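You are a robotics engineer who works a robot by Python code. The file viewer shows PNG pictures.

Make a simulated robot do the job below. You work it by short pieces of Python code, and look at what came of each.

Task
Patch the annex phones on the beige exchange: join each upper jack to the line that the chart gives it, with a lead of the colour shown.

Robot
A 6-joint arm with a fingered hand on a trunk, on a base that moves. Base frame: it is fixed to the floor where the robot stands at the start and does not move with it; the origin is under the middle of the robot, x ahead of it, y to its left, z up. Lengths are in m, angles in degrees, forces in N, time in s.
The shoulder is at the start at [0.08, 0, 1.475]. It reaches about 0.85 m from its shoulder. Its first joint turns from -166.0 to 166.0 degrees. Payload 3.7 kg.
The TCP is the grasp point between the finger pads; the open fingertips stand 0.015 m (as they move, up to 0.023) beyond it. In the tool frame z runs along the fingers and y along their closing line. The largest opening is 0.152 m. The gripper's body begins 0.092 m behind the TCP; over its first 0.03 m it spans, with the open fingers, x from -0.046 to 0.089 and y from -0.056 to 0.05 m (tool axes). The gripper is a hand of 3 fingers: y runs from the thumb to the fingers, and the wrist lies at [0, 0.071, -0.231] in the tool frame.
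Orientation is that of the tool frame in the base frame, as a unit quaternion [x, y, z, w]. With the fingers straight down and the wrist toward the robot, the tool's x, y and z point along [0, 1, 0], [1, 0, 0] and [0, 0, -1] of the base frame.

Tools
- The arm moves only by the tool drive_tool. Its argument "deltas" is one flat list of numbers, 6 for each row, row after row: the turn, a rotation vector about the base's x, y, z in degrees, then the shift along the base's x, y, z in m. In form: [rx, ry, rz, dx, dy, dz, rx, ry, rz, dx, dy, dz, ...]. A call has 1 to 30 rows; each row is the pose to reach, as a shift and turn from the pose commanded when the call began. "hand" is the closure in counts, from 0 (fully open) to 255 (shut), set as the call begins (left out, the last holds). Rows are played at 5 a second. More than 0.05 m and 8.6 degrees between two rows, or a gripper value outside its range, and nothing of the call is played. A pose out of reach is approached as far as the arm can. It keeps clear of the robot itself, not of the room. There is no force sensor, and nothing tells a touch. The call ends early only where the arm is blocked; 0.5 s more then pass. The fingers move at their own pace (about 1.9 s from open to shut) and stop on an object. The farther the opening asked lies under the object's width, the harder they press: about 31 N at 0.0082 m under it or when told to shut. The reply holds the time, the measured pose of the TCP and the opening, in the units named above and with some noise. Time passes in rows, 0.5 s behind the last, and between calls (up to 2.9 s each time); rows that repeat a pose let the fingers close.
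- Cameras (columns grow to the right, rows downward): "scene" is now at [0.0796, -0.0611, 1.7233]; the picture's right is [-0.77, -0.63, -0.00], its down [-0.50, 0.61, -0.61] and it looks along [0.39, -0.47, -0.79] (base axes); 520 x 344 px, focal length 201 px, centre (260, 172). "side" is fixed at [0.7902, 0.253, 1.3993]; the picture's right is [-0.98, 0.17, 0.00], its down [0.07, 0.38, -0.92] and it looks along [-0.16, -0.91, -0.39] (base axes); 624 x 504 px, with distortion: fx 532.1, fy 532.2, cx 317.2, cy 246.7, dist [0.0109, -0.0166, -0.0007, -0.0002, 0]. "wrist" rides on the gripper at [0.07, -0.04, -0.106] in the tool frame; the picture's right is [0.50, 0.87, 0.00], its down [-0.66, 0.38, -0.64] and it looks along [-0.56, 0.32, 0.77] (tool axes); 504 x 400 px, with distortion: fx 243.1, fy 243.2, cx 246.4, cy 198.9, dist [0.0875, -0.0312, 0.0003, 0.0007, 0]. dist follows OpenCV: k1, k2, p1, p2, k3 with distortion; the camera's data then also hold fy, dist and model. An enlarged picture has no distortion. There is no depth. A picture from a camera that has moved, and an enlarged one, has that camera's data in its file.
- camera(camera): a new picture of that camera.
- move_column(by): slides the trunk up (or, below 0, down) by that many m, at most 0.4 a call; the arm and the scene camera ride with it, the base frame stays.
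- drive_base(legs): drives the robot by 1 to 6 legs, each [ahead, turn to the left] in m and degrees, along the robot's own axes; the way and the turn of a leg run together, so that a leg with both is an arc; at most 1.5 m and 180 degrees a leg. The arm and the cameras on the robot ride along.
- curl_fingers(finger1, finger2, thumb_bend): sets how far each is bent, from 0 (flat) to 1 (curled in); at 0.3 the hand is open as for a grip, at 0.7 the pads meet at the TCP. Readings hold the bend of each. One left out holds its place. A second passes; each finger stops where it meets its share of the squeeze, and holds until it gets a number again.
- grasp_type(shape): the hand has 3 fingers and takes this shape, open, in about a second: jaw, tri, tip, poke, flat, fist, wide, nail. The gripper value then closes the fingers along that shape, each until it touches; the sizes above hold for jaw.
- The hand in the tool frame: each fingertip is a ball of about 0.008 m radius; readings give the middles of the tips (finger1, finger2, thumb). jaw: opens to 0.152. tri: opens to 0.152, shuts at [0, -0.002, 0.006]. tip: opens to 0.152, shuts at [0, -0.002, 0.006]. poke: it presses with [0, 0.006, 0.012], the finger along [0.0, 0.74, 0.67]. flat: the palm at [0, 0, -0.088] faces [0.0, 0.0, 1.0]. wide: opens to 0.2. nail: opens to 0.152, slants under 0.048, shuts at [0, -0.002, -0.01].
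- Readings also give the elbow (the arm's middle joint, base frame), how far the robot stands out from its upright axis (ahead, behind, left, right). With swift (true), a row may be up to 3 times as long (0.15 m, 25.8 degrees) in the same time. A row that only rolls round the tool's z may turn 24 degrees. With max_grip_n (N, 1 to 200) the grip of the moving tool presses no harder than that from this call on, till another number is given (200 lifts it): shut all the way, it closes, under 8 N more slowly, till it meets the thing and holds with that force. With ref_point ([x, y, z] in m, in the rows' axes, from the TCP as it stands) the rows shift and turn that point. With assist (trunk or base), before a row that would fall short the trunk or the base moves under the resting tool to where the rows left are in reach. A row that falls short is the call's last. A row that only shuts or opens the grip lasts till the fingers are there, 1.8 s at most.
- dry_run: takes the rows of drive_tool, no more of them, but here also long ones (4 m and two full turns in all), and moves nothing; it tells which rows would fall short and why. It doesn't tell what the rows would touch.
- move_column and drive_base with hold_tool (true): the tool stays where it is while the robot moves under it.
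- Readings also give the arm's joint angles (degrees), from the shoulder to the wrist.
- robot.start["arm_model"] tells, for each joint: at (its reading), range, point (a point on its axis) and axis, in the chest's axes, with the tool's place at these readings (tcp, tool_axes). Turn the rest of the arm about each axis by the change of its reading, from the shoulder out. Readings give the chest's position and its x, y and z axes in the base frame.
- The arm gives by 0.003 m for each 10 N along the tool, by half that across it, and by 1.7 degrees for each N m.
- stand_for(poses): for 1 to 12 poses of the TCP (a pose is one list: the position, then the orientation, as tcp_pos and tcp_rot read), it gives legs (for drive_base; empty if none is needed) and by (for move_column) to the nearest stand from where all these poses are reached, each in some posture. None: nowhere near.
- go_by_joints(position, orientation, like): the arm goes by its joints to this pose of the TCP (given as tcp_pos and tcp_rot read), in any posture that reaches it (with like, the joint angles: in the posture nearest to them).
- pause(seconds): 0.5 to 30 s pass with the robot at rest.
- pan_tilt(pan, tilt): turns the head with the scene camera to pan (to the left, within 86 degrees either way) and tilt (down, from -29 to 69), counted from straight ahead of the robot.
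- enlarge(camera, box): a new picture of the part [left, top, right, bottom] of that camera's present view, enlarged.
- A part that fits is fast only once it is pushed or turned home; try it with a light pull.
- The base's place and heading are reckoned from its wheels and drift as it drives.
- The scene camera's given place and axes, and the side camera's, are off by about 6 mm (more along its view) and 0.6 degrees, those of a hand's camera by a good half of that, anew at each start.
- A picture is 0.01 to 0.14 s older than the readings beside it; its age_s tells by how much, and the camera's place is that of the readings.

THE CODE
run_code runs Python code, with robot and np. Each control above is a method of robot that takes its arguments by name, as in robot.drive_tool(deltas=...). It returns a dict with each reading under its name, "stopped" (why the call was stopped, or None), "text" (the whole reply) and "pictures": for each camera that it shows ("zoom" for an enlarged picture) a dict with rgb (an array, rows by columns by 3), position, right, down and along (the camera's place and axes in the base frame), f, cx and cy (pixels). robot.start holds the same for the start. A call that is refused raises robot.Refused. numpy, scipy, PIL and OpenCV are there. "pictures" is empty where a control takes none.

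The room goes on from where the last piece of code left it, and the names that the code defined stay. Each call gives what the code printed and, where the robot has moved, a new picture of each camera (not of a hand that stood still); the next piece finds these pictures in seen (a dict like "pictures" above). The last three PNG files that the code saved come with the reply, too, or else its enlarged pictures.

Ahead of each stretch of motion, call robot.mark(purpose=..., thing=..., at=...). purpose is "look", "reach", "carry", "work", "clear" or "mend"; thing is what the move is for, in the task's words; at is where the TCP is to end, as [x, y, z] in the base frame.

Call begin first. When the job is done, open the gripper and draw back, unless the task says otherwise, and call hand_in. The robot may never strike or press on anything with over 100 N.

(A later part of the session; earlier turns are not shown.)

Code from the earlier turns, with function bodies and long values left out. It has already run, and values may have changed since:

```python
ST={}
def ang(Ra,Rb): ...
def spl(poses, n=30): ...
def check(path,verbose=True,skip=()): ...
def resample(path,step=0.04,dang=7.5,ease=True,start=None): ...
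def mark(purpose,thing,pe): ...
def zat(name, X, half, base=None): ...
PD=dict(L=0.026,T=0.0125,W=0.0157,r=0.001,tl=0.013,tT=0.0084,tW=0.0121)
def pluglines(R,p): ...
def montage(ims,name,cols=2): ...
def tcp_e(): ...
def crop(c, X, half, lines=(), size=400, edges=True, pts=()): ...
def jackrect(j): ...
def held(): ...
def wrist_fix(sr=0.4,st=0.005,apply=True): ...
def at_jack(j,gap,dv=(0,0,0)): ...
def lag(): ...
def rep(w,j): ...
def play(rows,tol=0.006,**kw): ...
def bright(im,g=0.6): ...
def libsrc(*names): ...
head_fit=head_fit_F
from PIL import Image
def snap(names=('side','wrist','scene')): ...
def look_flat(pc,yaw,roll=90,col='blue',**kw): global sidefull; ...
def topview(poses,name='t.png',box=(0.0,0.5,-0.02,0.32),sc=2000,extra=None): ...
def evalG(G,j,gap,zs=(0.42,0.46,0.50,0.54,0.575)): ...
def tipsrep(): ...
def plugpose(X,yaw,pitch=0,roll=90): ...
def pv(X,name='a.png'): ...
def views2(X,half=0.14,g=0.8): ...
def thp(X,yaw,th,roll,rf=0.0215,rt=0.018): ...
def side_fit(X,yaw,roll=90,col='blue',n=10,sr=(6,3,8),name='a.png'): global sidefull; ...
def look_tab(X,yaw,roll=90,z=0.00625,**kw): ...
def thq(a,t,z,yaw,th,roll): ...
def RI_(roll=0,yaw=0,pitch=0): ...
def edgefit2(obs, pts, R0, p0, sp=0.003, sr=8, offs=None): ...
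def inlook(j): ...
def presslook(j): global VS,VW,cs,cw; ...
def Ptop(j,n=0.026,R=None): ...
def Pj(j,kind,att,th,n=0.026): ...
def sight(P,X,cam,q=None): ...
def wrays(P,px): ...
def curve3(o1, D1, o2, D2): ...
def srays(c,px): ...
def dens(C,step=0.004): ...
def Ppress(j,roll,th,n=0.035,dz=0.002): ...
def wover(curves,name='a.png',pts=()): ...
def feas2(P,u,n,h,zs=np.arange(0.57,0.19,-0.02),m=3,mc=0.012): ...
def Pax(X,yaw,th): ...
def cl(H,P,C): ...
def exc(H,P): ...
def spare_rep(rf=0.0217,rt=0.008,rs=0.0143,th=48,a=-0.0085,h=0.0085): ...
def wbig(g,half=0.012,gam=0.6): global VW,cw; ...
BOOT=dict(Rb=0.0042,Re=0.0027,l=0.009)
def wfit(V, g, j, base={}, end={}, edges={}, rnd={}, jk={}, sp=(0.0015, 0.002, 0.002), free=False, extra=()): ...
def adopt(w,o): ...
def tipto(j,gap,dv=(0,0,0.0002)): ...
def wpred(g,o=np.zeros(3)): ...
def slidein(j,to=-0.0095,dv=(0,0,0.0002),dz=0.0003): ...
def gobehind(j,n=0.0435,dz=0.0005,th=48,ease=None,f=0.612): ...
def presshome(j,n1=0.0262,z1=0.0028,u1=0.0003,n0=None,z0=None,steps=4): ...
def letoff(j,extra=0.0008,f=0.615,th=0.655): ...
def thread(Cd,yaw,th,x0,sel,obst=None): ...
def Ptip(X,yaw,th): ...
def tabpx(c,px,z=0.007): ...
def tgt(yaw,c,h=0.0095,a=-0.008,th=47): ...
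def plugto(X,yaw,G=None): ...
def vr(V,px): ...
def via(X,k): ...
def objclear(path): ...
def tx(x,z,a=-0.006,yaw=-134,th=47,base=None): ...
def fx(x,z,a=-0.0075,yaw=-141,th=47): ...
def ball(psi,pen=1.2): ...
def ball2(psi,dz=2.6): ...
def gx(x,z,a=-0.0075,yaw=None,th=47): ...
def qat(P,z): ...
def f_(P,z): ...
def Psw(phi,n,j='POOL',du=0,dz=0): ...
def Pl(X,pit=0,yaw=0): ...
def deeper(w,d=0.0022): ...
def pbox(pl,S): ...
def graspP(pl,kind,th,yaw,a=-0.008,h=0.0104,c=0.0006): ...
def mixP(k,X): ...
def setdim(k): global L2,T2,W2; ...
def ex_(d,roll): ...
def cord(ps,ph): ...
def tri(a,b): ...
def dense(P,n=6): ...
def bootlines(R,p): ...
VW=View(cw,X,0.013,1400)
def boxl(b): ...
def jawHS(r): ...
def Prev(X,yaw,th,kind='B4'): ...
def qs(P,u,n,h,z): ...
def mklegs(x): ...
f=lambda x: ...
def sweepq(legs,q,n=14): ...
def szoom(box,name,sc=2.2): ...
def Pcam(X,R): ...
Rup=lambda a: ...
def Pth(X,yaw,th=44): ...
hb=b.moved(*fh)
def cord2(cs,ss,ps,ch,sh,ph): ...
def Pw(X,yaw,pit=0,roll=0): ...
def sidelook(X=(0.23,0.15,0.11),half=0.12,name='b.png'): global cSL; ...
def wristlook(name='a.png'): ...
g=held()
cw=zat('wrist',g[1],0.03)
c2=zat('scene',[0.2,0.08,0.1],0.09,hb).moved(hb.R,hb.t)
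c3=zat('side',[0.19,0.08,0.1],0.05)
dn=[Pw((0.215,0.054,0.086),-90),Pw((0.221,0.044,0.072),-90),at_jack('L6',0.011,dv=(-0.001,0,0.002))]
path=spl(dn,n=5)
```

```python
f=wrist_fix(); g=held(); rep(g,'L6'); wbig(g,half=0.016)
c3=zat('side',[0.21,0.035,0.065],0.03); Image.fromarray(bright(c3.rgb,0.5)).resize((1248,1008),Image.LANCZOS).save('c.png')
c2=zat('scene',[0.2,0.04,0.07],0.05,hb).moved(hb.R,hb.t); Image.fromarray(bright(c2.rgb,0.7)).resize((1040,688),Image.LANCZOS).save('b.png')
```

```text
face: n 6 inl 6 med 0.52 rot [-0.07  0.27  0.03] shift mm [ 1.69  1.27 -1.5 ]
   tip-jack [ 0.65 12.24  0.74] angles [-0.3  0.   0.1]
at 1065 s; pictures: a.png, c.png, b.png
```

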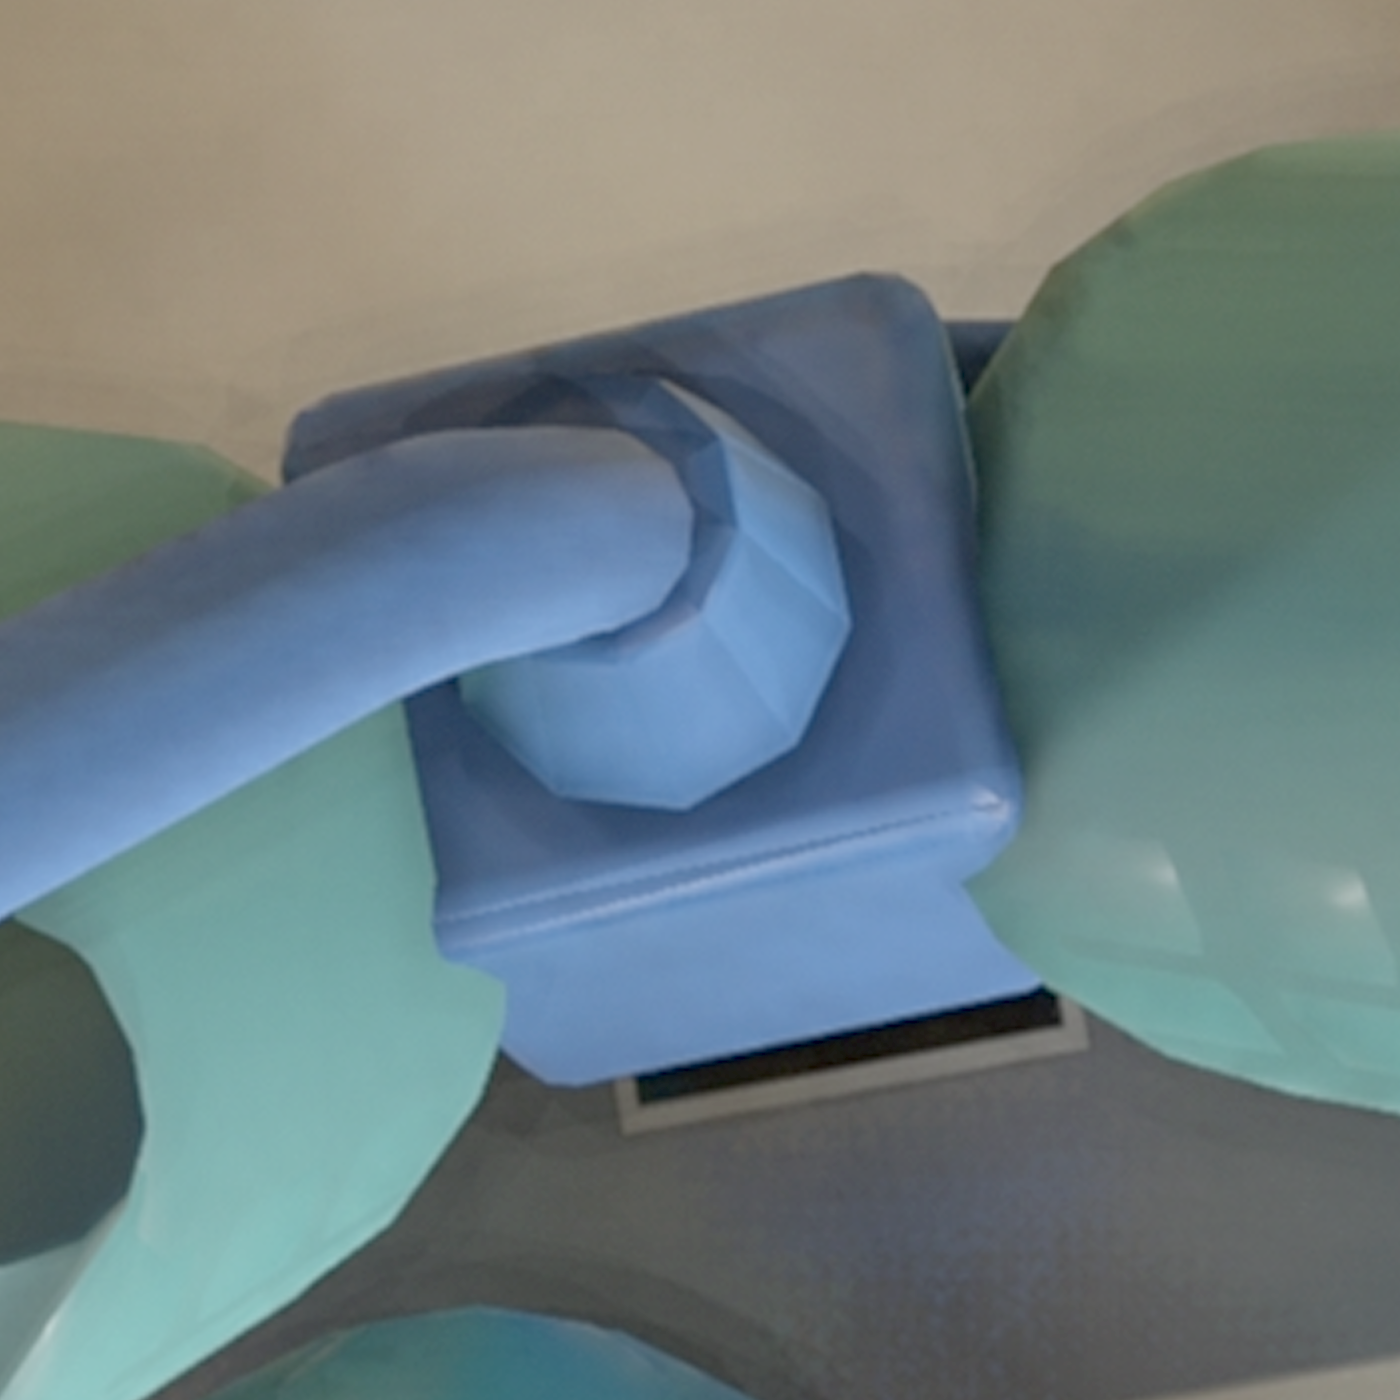

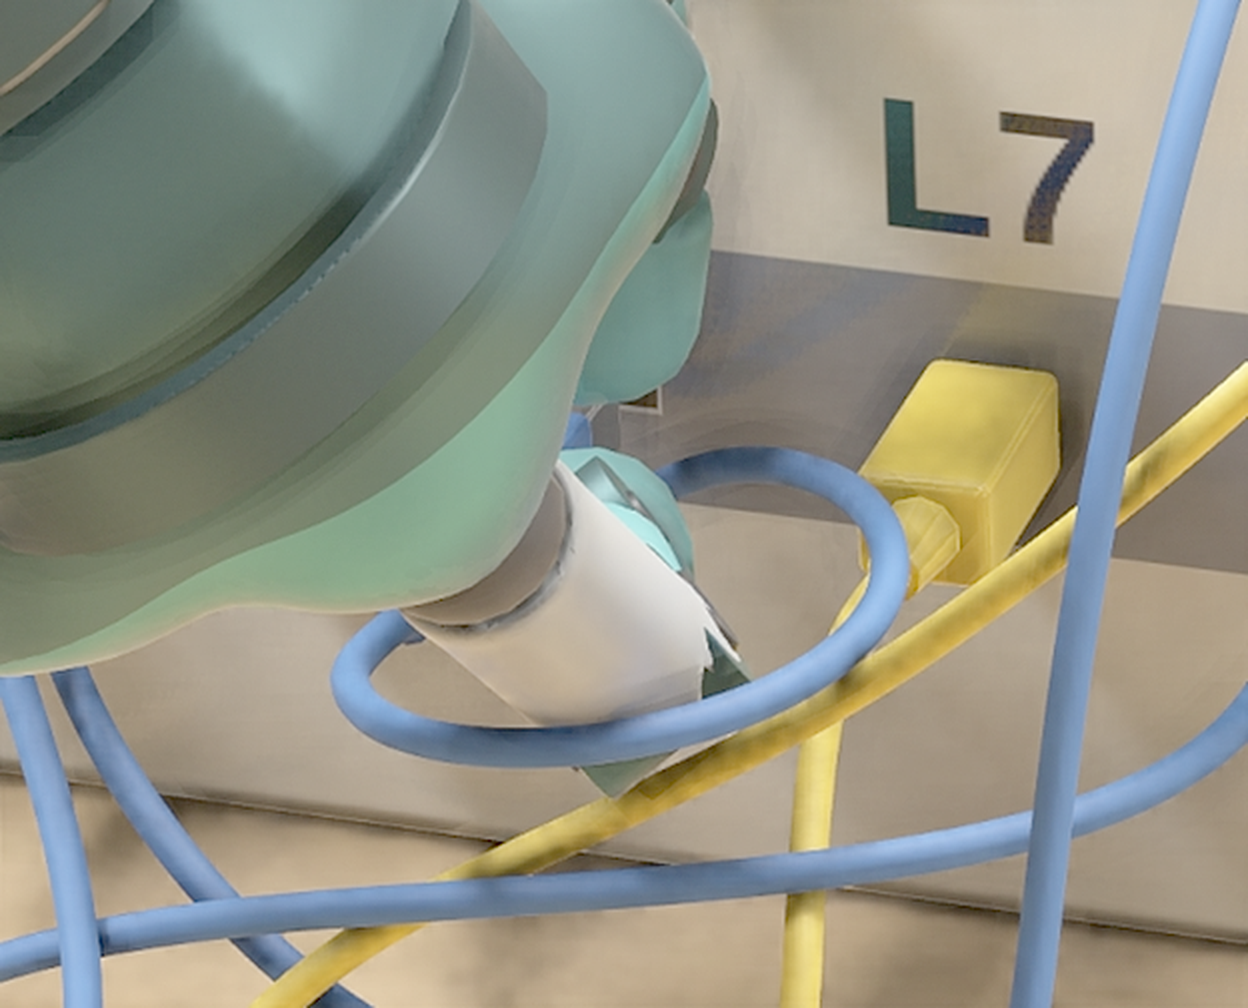

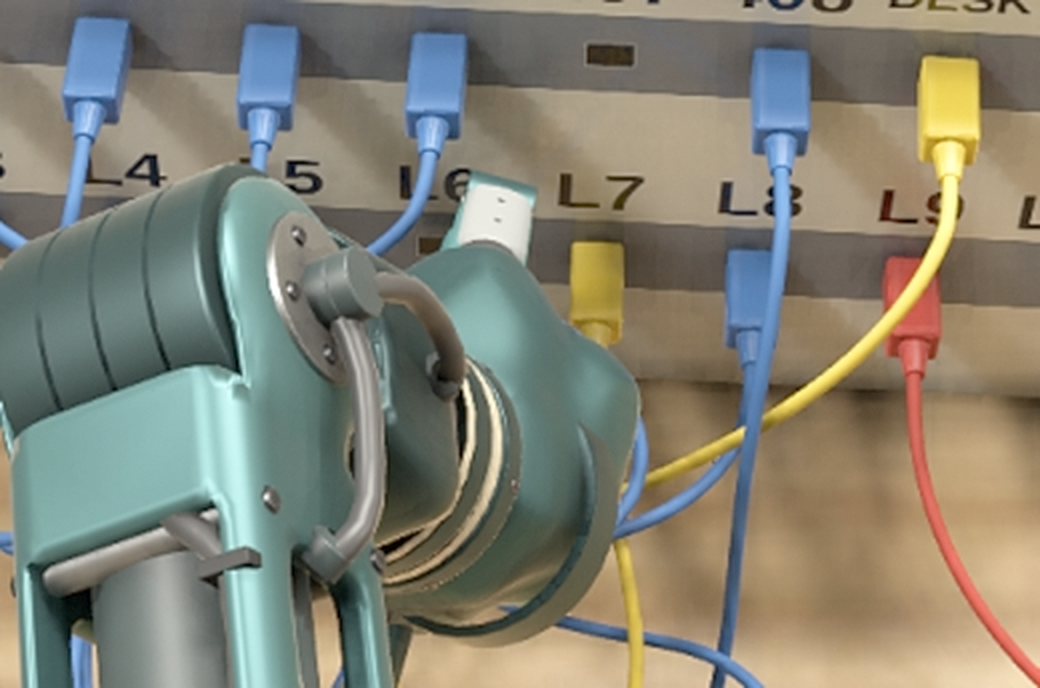

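```python
w,o=wfit(VW,g,'L6',base={0:(688,810),1:(555,795),2:(462,700),-1:(797,742),-2:(850,618),-3:(828,493)},end={0:(618,662),-1:(700,615),-2:(737,527),-3:(722,440),-4:(660,378)},edges={'--0':[(340,393),(840,275)],'++0':[(600,1082),(1020,990)],'-0-':[(945,325),(968,410)]},jk={(1,1,1):(1088,1047),(1,1,0):(1062,1022),(-1,1,0):(640,1105),(-1,1,1):(622,1135)})
rep(g,'L6')
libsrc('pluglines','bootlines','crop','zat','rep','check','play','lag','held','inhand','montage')
Xs=w[1]; cs=zat('side',Xs,0.035); hb=None
Image.fromarray(bright(crop(cs,Xs,0.03,pluglines(*w)+jackrect('L6'),size=1000,edges=False),0.55)).save('b.png')
Image.fromarray(bright(crop(cw,g[1]-g[0][:,0]*0.003,0.016,pluglines(*w)+jackrect('L6'),size=1200,edges=False),0.6)).save('a.png')
```

```text
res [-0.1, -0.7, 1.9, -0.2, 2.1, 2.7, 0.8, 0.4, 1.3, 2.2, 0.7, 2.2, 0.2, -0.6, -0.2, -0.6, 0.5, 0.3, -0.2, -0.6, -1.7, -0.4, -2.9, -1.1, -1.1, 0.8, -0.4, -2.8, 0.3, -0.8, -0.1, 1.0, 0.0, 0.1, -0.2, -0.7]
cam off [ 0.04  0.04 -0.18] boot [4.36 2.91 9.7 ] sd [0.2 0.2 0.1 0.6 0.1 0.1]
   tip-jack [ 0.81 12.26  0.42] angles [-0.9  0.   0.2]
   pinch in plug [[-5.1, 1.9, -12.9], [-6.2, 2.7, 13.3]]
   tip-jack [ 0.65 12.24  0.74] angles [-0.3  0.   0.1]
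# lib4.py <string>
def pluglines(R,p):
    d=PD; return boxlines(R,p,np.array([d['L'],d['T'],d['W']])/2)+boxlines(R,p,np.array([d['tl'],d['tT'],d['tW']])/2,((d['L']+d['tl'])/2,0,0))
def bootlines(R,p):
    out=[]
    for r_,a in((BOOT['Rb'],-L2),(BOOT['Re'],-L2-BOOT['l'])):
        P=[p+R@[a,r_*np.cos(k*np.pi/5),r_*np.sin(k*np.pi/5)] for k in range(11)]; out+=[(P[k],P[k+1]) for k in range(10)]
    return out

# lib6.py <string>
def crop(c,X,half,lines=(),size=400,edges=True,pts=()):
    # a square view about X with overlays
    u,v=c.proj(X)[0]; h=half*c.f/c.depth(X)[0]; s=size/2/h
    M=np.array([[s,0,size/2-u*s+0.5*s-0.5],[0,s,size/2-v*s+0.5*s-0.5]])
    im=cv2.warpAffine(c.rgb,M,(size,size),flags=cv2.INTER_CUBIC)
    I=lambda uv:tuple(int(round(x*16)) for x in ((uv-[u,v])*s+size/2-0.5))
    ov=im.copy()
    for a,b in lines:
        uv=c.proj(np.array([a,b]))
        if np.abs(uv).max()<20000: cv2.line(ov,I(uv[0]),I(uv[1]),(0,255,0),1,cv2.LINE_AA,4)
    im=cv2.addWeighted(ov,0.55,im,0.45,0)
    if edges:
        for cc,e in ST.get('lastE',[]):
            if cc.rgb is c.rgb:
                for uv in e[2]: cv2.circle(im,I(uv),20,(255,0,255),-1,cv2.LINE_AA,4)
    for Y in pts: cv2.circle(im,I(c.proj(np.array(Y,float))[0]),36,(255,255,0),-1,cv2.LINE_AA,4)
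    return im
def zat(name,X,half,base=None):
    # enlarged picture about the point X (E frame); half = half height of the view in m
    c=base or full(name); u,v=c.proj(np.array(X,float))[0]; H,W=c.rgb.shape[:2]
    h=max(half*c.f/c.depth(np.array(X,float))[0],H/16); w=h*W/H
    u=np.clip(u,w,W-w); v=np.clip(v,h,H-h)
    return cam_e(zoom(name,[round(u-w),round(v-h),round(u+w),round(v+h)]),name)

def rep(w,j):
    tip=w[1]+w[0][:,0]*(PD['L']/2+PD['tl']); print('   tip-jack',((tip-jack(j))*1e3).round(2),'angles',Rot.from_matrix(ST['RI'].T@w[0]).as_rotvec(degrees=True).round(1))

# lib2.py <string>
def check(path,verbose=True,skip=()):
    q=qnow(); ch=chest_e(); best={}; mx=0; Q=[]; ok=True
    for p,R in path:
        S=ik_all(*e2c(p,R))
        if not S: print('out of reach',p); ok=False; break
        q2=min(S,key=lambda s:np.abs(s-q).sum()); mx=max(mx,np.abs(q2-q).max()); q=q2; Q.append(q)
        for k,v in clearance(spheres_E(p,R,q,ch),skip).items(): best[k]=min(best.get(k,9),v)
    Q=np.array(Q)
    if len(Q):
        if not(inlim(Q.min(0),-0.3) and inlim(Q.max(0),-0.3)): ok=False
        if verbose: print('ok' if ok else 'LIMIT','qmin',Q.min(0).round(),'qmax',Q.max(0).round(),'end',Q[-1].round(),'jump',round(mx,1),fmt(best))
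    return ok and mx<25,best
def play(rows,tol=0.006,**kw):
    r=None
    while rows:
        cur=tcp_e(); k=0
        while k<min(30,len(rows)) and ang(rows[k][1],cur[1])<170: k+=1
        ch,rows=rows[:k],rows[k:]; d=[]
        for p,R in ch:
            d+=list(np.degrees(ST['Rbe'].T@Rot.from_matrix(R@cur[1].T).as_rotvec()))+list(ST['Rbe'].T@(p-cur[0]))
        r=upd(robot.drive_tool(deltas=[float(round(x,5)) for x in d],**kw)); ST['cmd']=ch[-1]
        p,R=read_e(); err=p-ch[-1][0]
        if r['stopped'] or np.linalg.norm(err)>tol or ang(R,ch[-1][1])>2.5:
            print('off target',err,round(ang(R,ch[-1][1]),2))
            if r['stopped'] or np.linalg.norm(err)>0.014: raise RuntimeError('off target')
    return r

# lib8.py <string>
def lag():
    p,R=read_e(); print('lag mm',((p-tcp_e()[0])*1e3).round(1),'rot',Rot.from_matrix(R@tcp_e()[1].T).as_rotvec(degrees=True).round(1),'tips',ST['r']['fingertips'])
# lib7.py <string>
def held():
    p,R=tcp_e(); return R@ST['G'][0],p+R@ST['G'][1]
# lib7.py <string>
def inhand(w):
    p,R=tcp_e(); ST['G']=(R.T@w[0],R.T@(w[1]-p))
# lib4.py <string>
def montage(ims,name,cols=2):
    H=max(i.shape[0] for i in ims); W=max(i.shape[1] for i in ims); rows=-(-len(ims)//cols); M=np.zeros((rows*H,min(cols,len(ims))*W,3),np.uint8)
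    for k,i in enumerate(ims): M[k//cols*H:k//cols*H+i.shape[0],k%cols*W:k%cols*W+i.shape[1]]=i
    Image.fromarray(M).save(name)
at 1065 s; pictures: b.png, a.png
```

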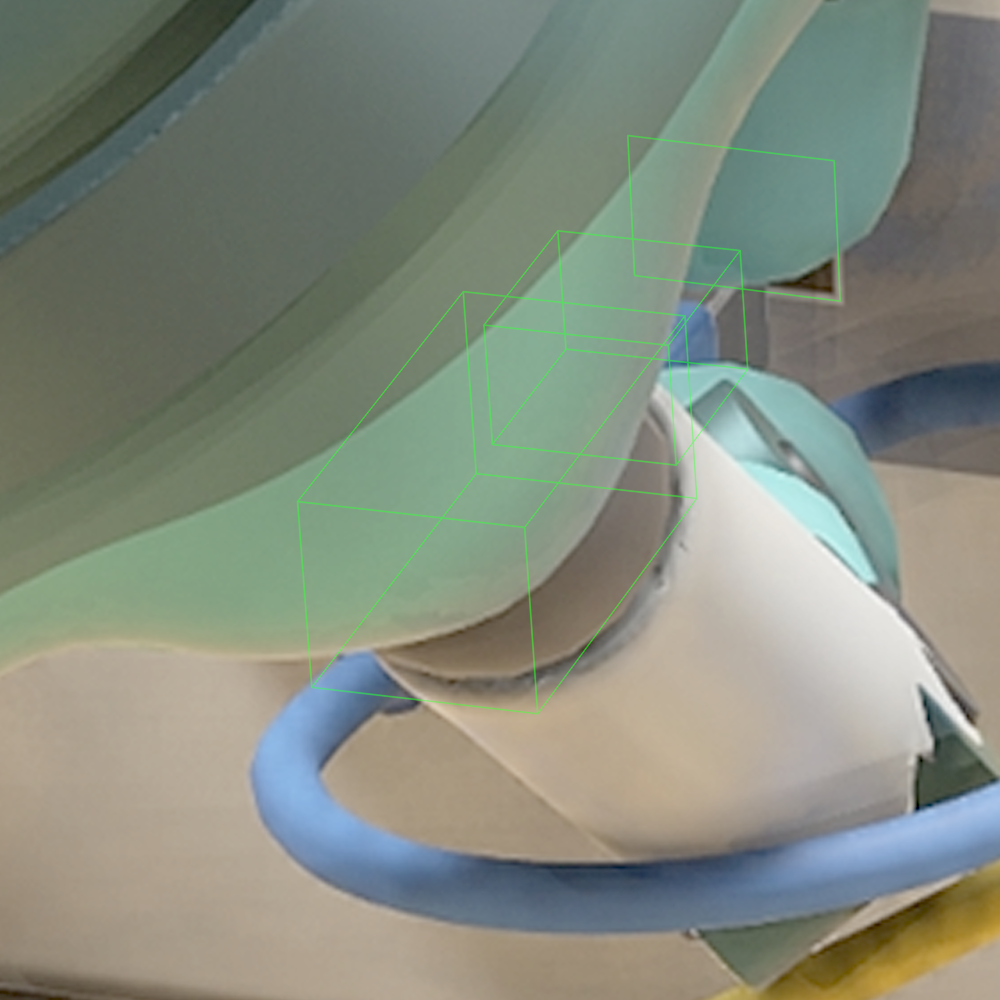

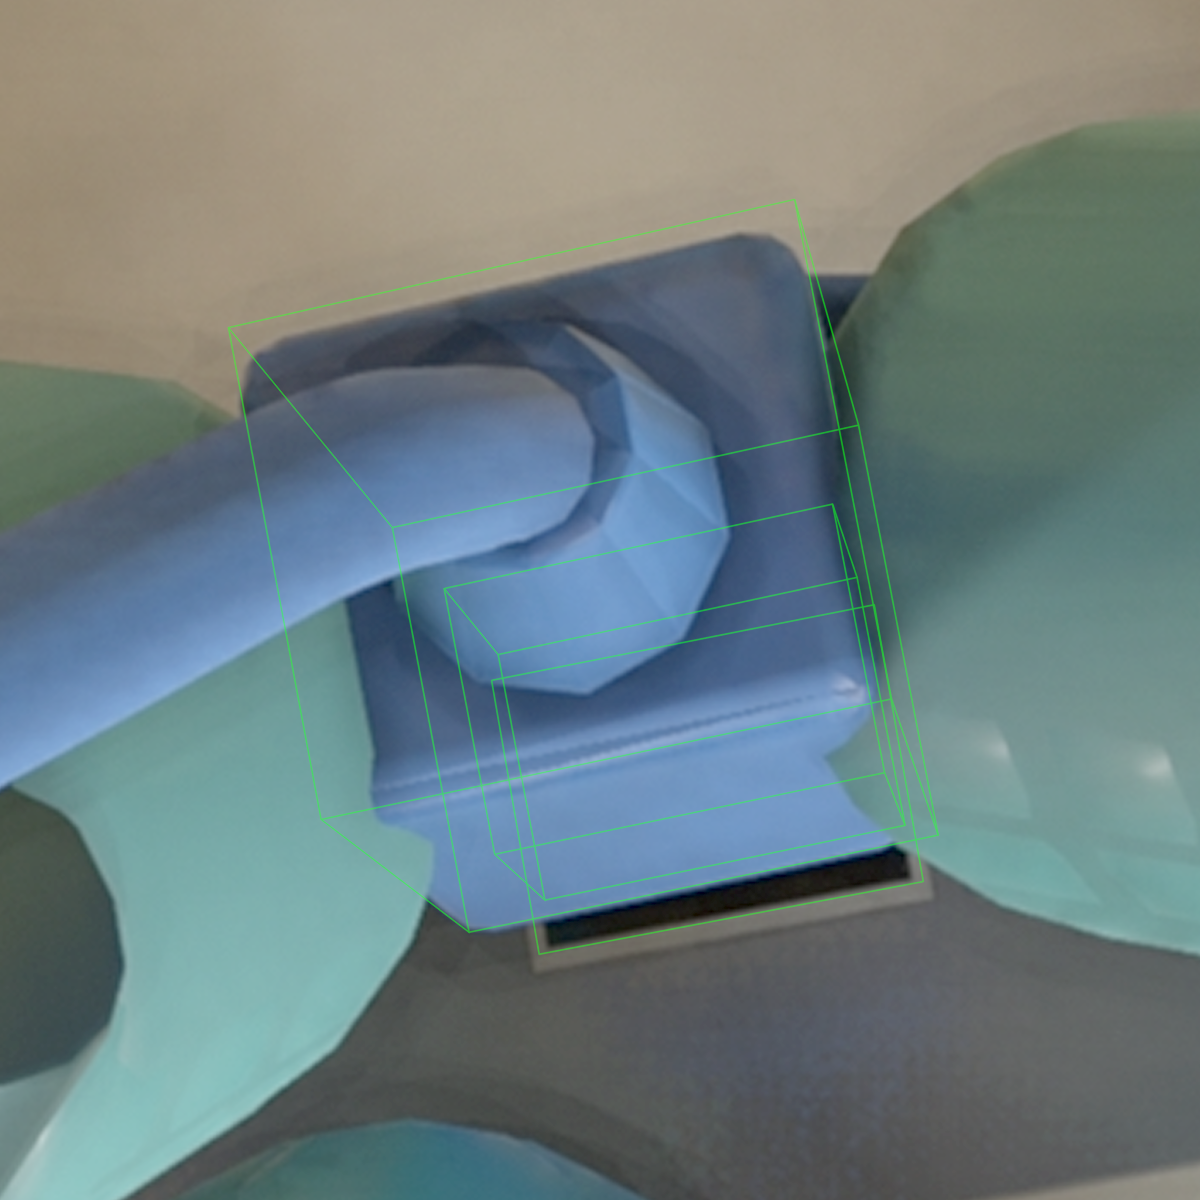

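```python
w2=deeper(w,0.003); rep(w2,'L6')
Xs=w2[1]+w2[0][:,0]*0.02; cs=zat('side',Xs,0.03)
A=bright(crop(cs,Xs,0.012,pluglines(*w2)+jackrect('L6'),size=900,edges=False),0.5); B=bright(crop(cs,Xs,0.012,[],size=900,edges=False),0.5)
hb=head_fit() if False else None
montage([A,B],'a.png')
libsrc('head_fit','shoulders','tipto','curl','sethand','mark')
print(PD,BOOT)
```

```text
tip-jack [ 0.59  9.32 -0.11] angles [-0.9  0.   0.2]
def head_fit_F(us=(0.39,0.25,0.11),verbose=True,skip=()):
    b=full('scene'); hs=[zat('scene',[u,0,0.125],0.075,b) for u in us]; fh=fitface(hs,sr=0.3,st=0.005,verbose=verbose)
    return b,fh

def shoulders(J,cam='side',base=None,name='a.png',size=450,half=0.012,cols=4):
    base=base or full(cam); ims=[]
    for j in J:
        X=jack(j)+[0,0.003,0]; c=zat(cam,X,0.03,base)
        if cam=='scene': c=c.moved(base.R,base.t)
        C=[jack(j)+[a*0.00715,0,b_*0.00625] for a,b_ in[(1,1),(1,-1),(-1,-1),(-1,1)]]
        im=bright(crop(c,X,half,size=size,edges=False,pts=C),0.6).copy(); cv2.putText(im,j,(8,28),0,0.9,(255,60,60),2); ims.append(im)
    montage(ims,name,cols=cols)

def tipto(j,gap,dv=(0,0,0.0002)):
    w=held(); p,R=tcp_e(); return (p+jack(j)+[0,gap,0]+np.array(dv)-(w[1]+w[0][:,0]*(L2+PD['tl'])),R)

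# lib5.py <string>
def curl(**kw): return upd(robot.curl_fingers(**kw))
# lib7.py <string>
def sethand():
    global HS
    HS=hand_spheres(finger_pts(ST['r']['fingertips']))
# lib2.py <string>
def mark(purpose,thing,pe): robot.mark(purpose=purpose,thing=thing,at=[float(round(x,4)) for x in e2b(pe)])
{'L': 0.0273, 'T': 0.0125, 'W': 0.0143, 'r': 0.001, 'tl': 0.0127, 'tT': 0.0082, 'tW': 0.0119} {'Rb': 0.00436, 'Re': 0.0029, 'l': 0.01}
at 1065 s; pictures: a.png
```

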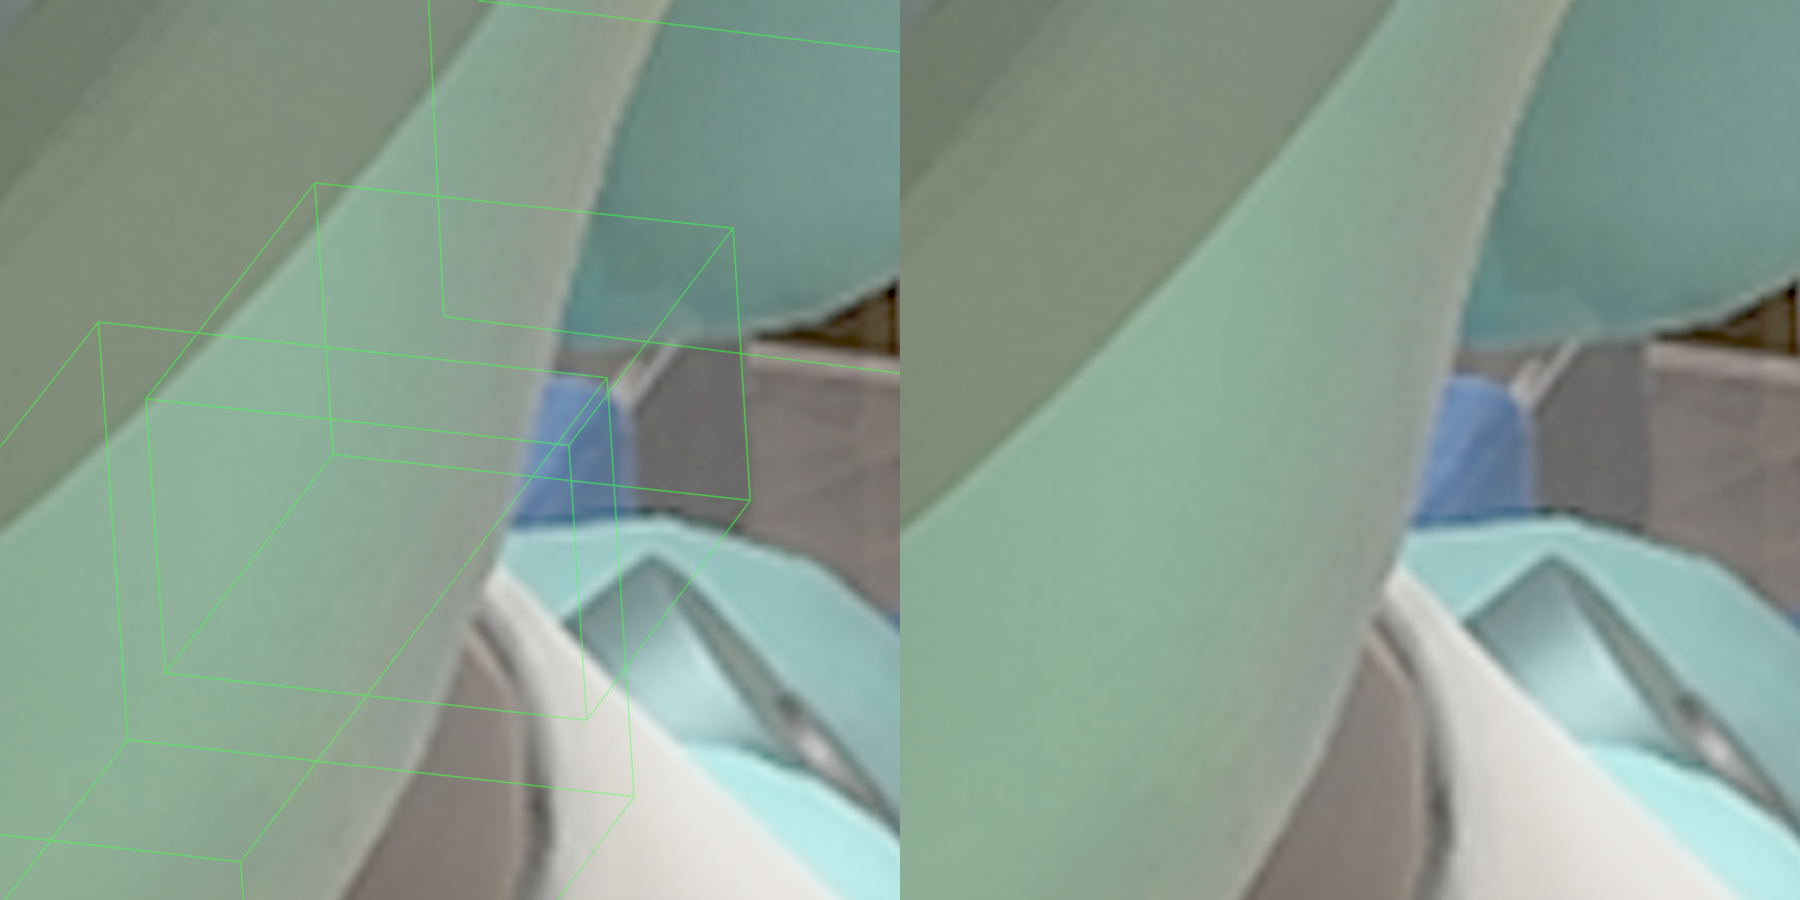

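```python
w2=deeper(w,0.0035); rep(w2,'L6'); adopt(w2,o)
P=at_jack('L6',0.0022,dv=(0,0,0.0002)); p,R=tcp_e(); print((P[0]-p)*1e3,ang(P[1],R))
rows=[(p+(P[0]-p)*0.6,P[1]),P]; ok,_=check(rows)
if ok:
    mark('carry',ST['what']+' to jack L6',P[0]); play(rows); lag()
    wrist_fix(); g=held(); rep(g,'L6')
    wbig(g,half=0.016)
    Xs=g[1]+g[0][:,0]*0.02; cs=zat('side',Xs,0.03)
    montage([bright(crop(cs,Xs,0.012,pluglines(*g)+jackrect('L6'),size=800,edges=False),0.5),bright(crop(cs,Xs,0.012,[],size=800,edges=False),0.5)],'b.png')
```

```text
tip-jack [ 0.56  8.83 -0.2 ] angles [-0.9  0.   0.2]
[-0.7276 -6.659   0.4085] 0.9370526678590364
ok qmin [ -6.  21.  76. -30. -85. -26.] qmax [ -6.  22.  77. -30. -85. -26.] end [ -6.  22.  76. -30. -85. -26.] jump 1.0 {'table': 57, 'exch': 15, 'chart': 117, 'plugs': 2}
lag mm [-0.4 -1.3  0.7] rot [ 0.3 -0.   0.2] tips [[0.018, 0.01, 0.0084], [-0.0141, 0.0082, 0.0069], [0.0, -0.009, 0.0067]]
   tip-jack [0.  2.2 0.2] angles [0. 0. 0.]
at 1066 s; pictures: scene, wrist, side, a.png, b.png
```

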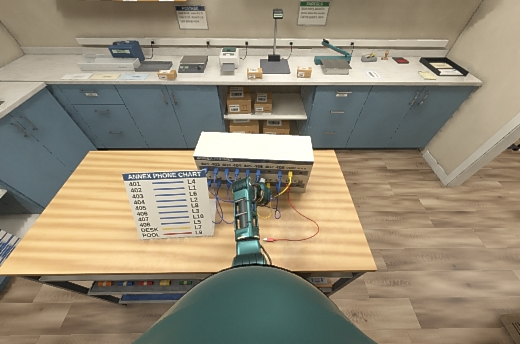

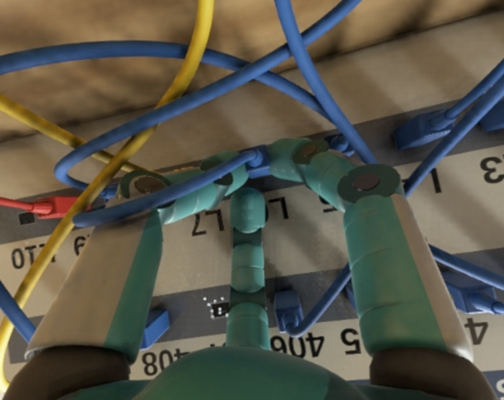

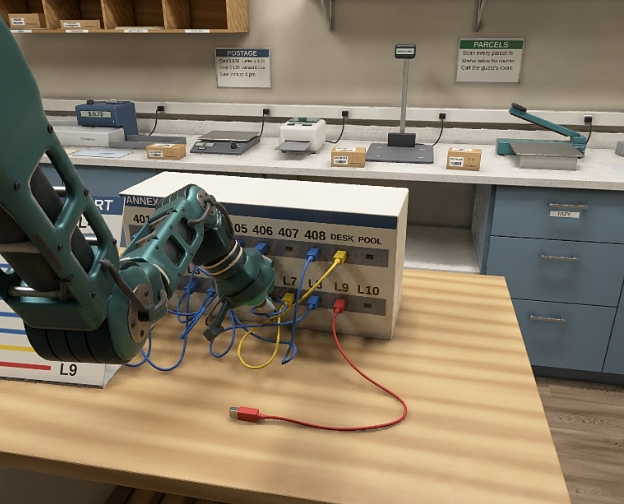

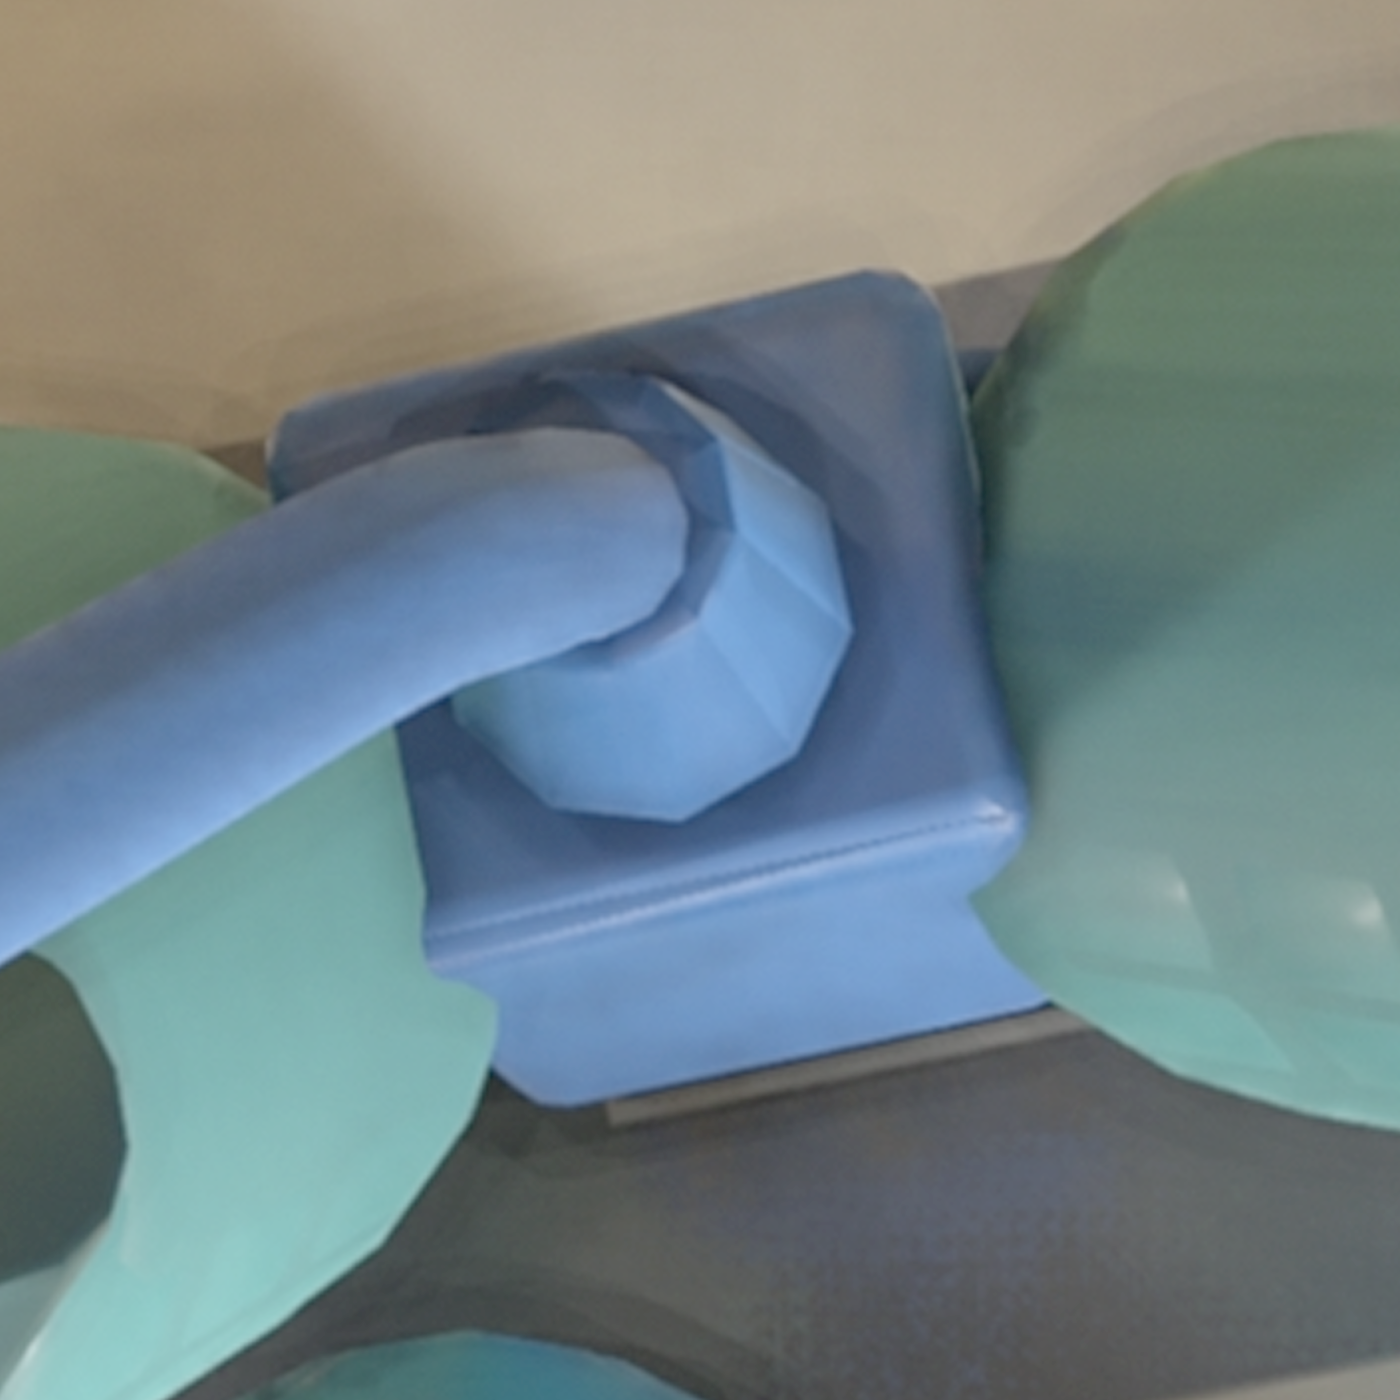

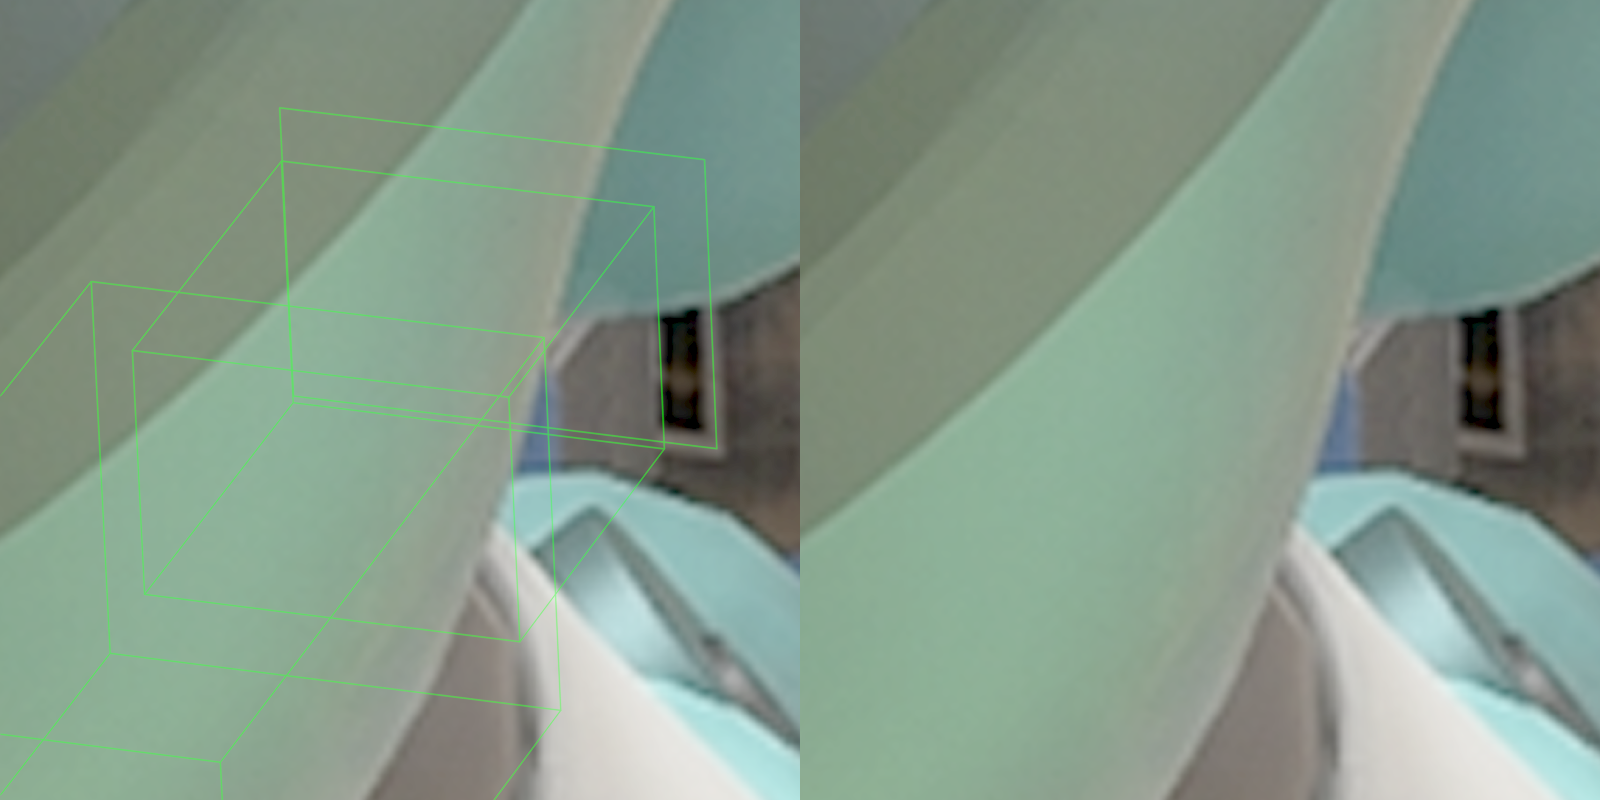

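```python
w,o=wfit(VW,g,'L6',base={0:(682,820),1:(552,807),2:(455,712),-1:(795,752),-2:(852,628),-3:(828,503)},end={0:(612,670),-1:(697,620),-2:(733,535),-3:(718,445),-4:(655,385)},edges={'--0':[(340,395),(840,277)],'++0':[(600,1100),(1020,1010)],'-0-':[(945,325),(968,410)]},jk={(-1,1,1):(610,1127)},sp=(0.004,0.002,0.002))
w2=deeper(w,0.0035); rep(w2,'L6')
Xs=g[1]+g[0][:,0]*0.02
montage([bright(crop(cs,Xs,0.012,pluglines(*w2)+jackrect('L6'),size=800,edges=False),0.5),bright(crop(cw,g[1]-g[0][:,0]*0.003,0.016,pluglines(w2[0],w2[1]-o)+jackrect('L6'),size=800,edges=False),0.6)],'b.png')
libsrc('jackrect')
```

```text
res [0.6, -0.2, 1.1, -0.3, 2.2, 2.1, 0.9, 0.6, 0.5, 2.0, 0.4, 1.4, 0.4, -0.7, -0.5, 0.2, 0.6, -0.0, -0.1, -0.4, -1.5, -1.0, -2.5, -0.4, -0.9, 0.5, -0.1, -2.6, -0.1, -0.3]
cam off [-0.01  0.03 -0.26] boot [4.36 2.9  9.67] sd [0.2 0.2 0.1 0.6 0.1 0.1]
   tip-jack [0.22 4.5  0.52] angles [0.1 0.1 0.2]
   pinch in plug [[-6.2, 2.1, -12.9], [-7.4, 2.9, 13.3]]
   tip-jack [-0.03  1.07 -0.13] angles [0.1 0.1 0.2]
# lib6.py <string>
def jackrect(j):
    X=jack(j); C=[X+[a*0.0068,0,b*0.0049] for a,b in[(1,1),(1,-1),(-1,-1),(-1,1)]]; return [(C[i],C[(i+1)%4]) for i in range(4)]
at 1066 s; pictures: b.png
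```

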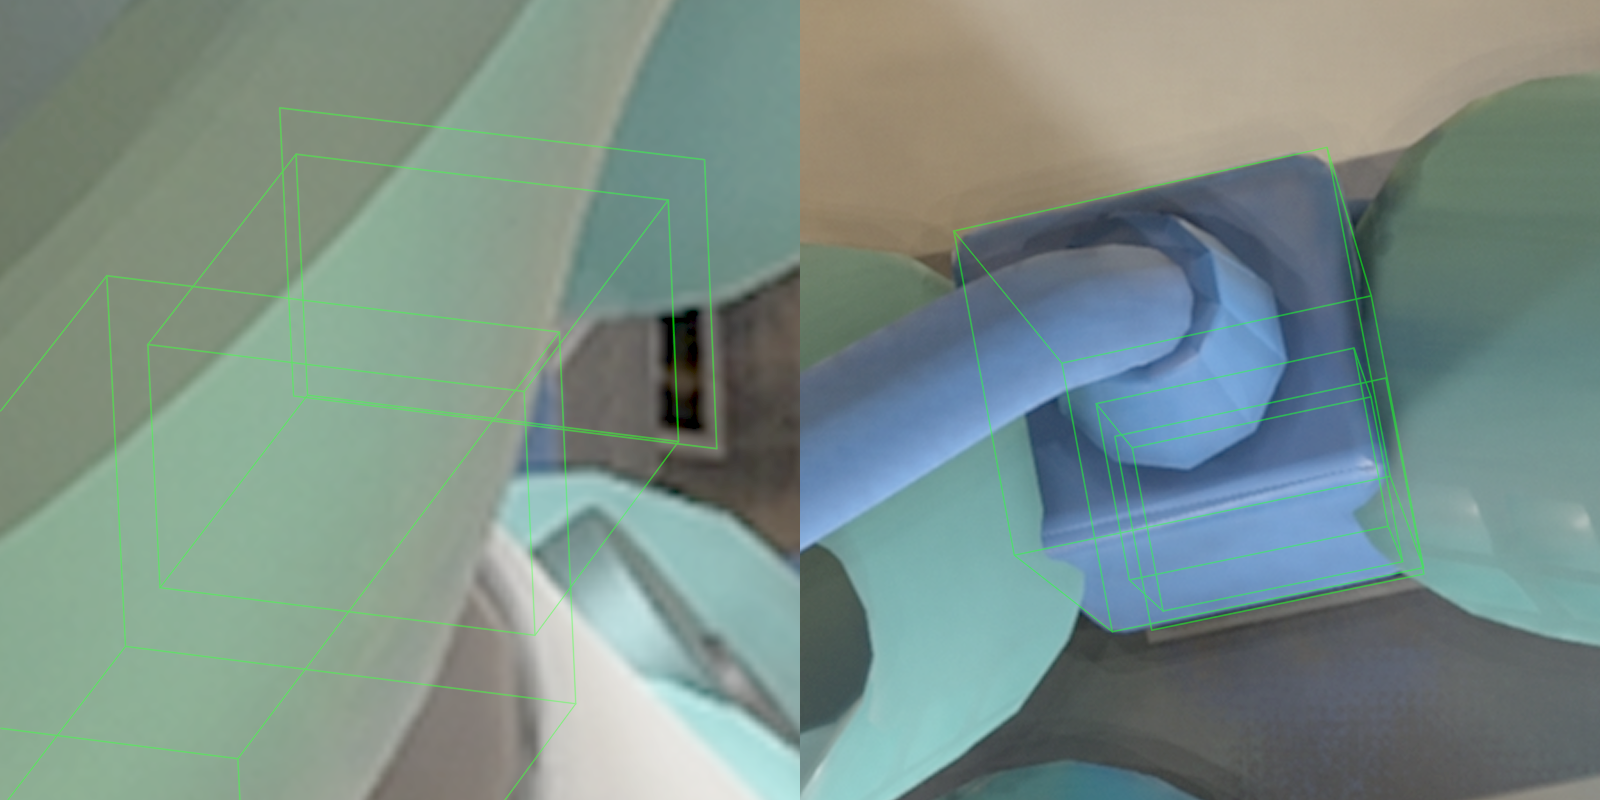

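```python
adopt(w2,o); mark('work',ST['what']+': insert in L6',tcp_e()[0]+[0,-0.011,0])
okk=slidein('L6',to=-0.0095,dv=(0,0,0.0002)); print(okk); w=inlook('L6')
```

```text
lag mm [-1.   0.2  1.8] rot [0.2 0.1 0.3] tips [[0.018, 0.01, 0.0084], [-0.0141, 0.0082, 0.0069], [0.0, -0.009, 0.0067]]
held back mm 1.5
lag mm [-0.2  4.2  1.6] rot [ 0.4 -0.   0.5] tips [[0.018, 0.01, 0.0084], [-0.0141, 0.0082, 0.0069], [0.0, -0.009, 0.0067]]
True
face: n 3 inl 3 med 0.93 rot [-0.12 -0.07  0.16] shift mm [-0.78 -0.85  0.2 ]
   tip-jack [-0.28 -6.27  1.03] angles [0.2 0.2 0.3]
actual-cmd [-0.41  3.23  0.44]
at 1067 s; pictures: scene, wrist, side, a.png
```

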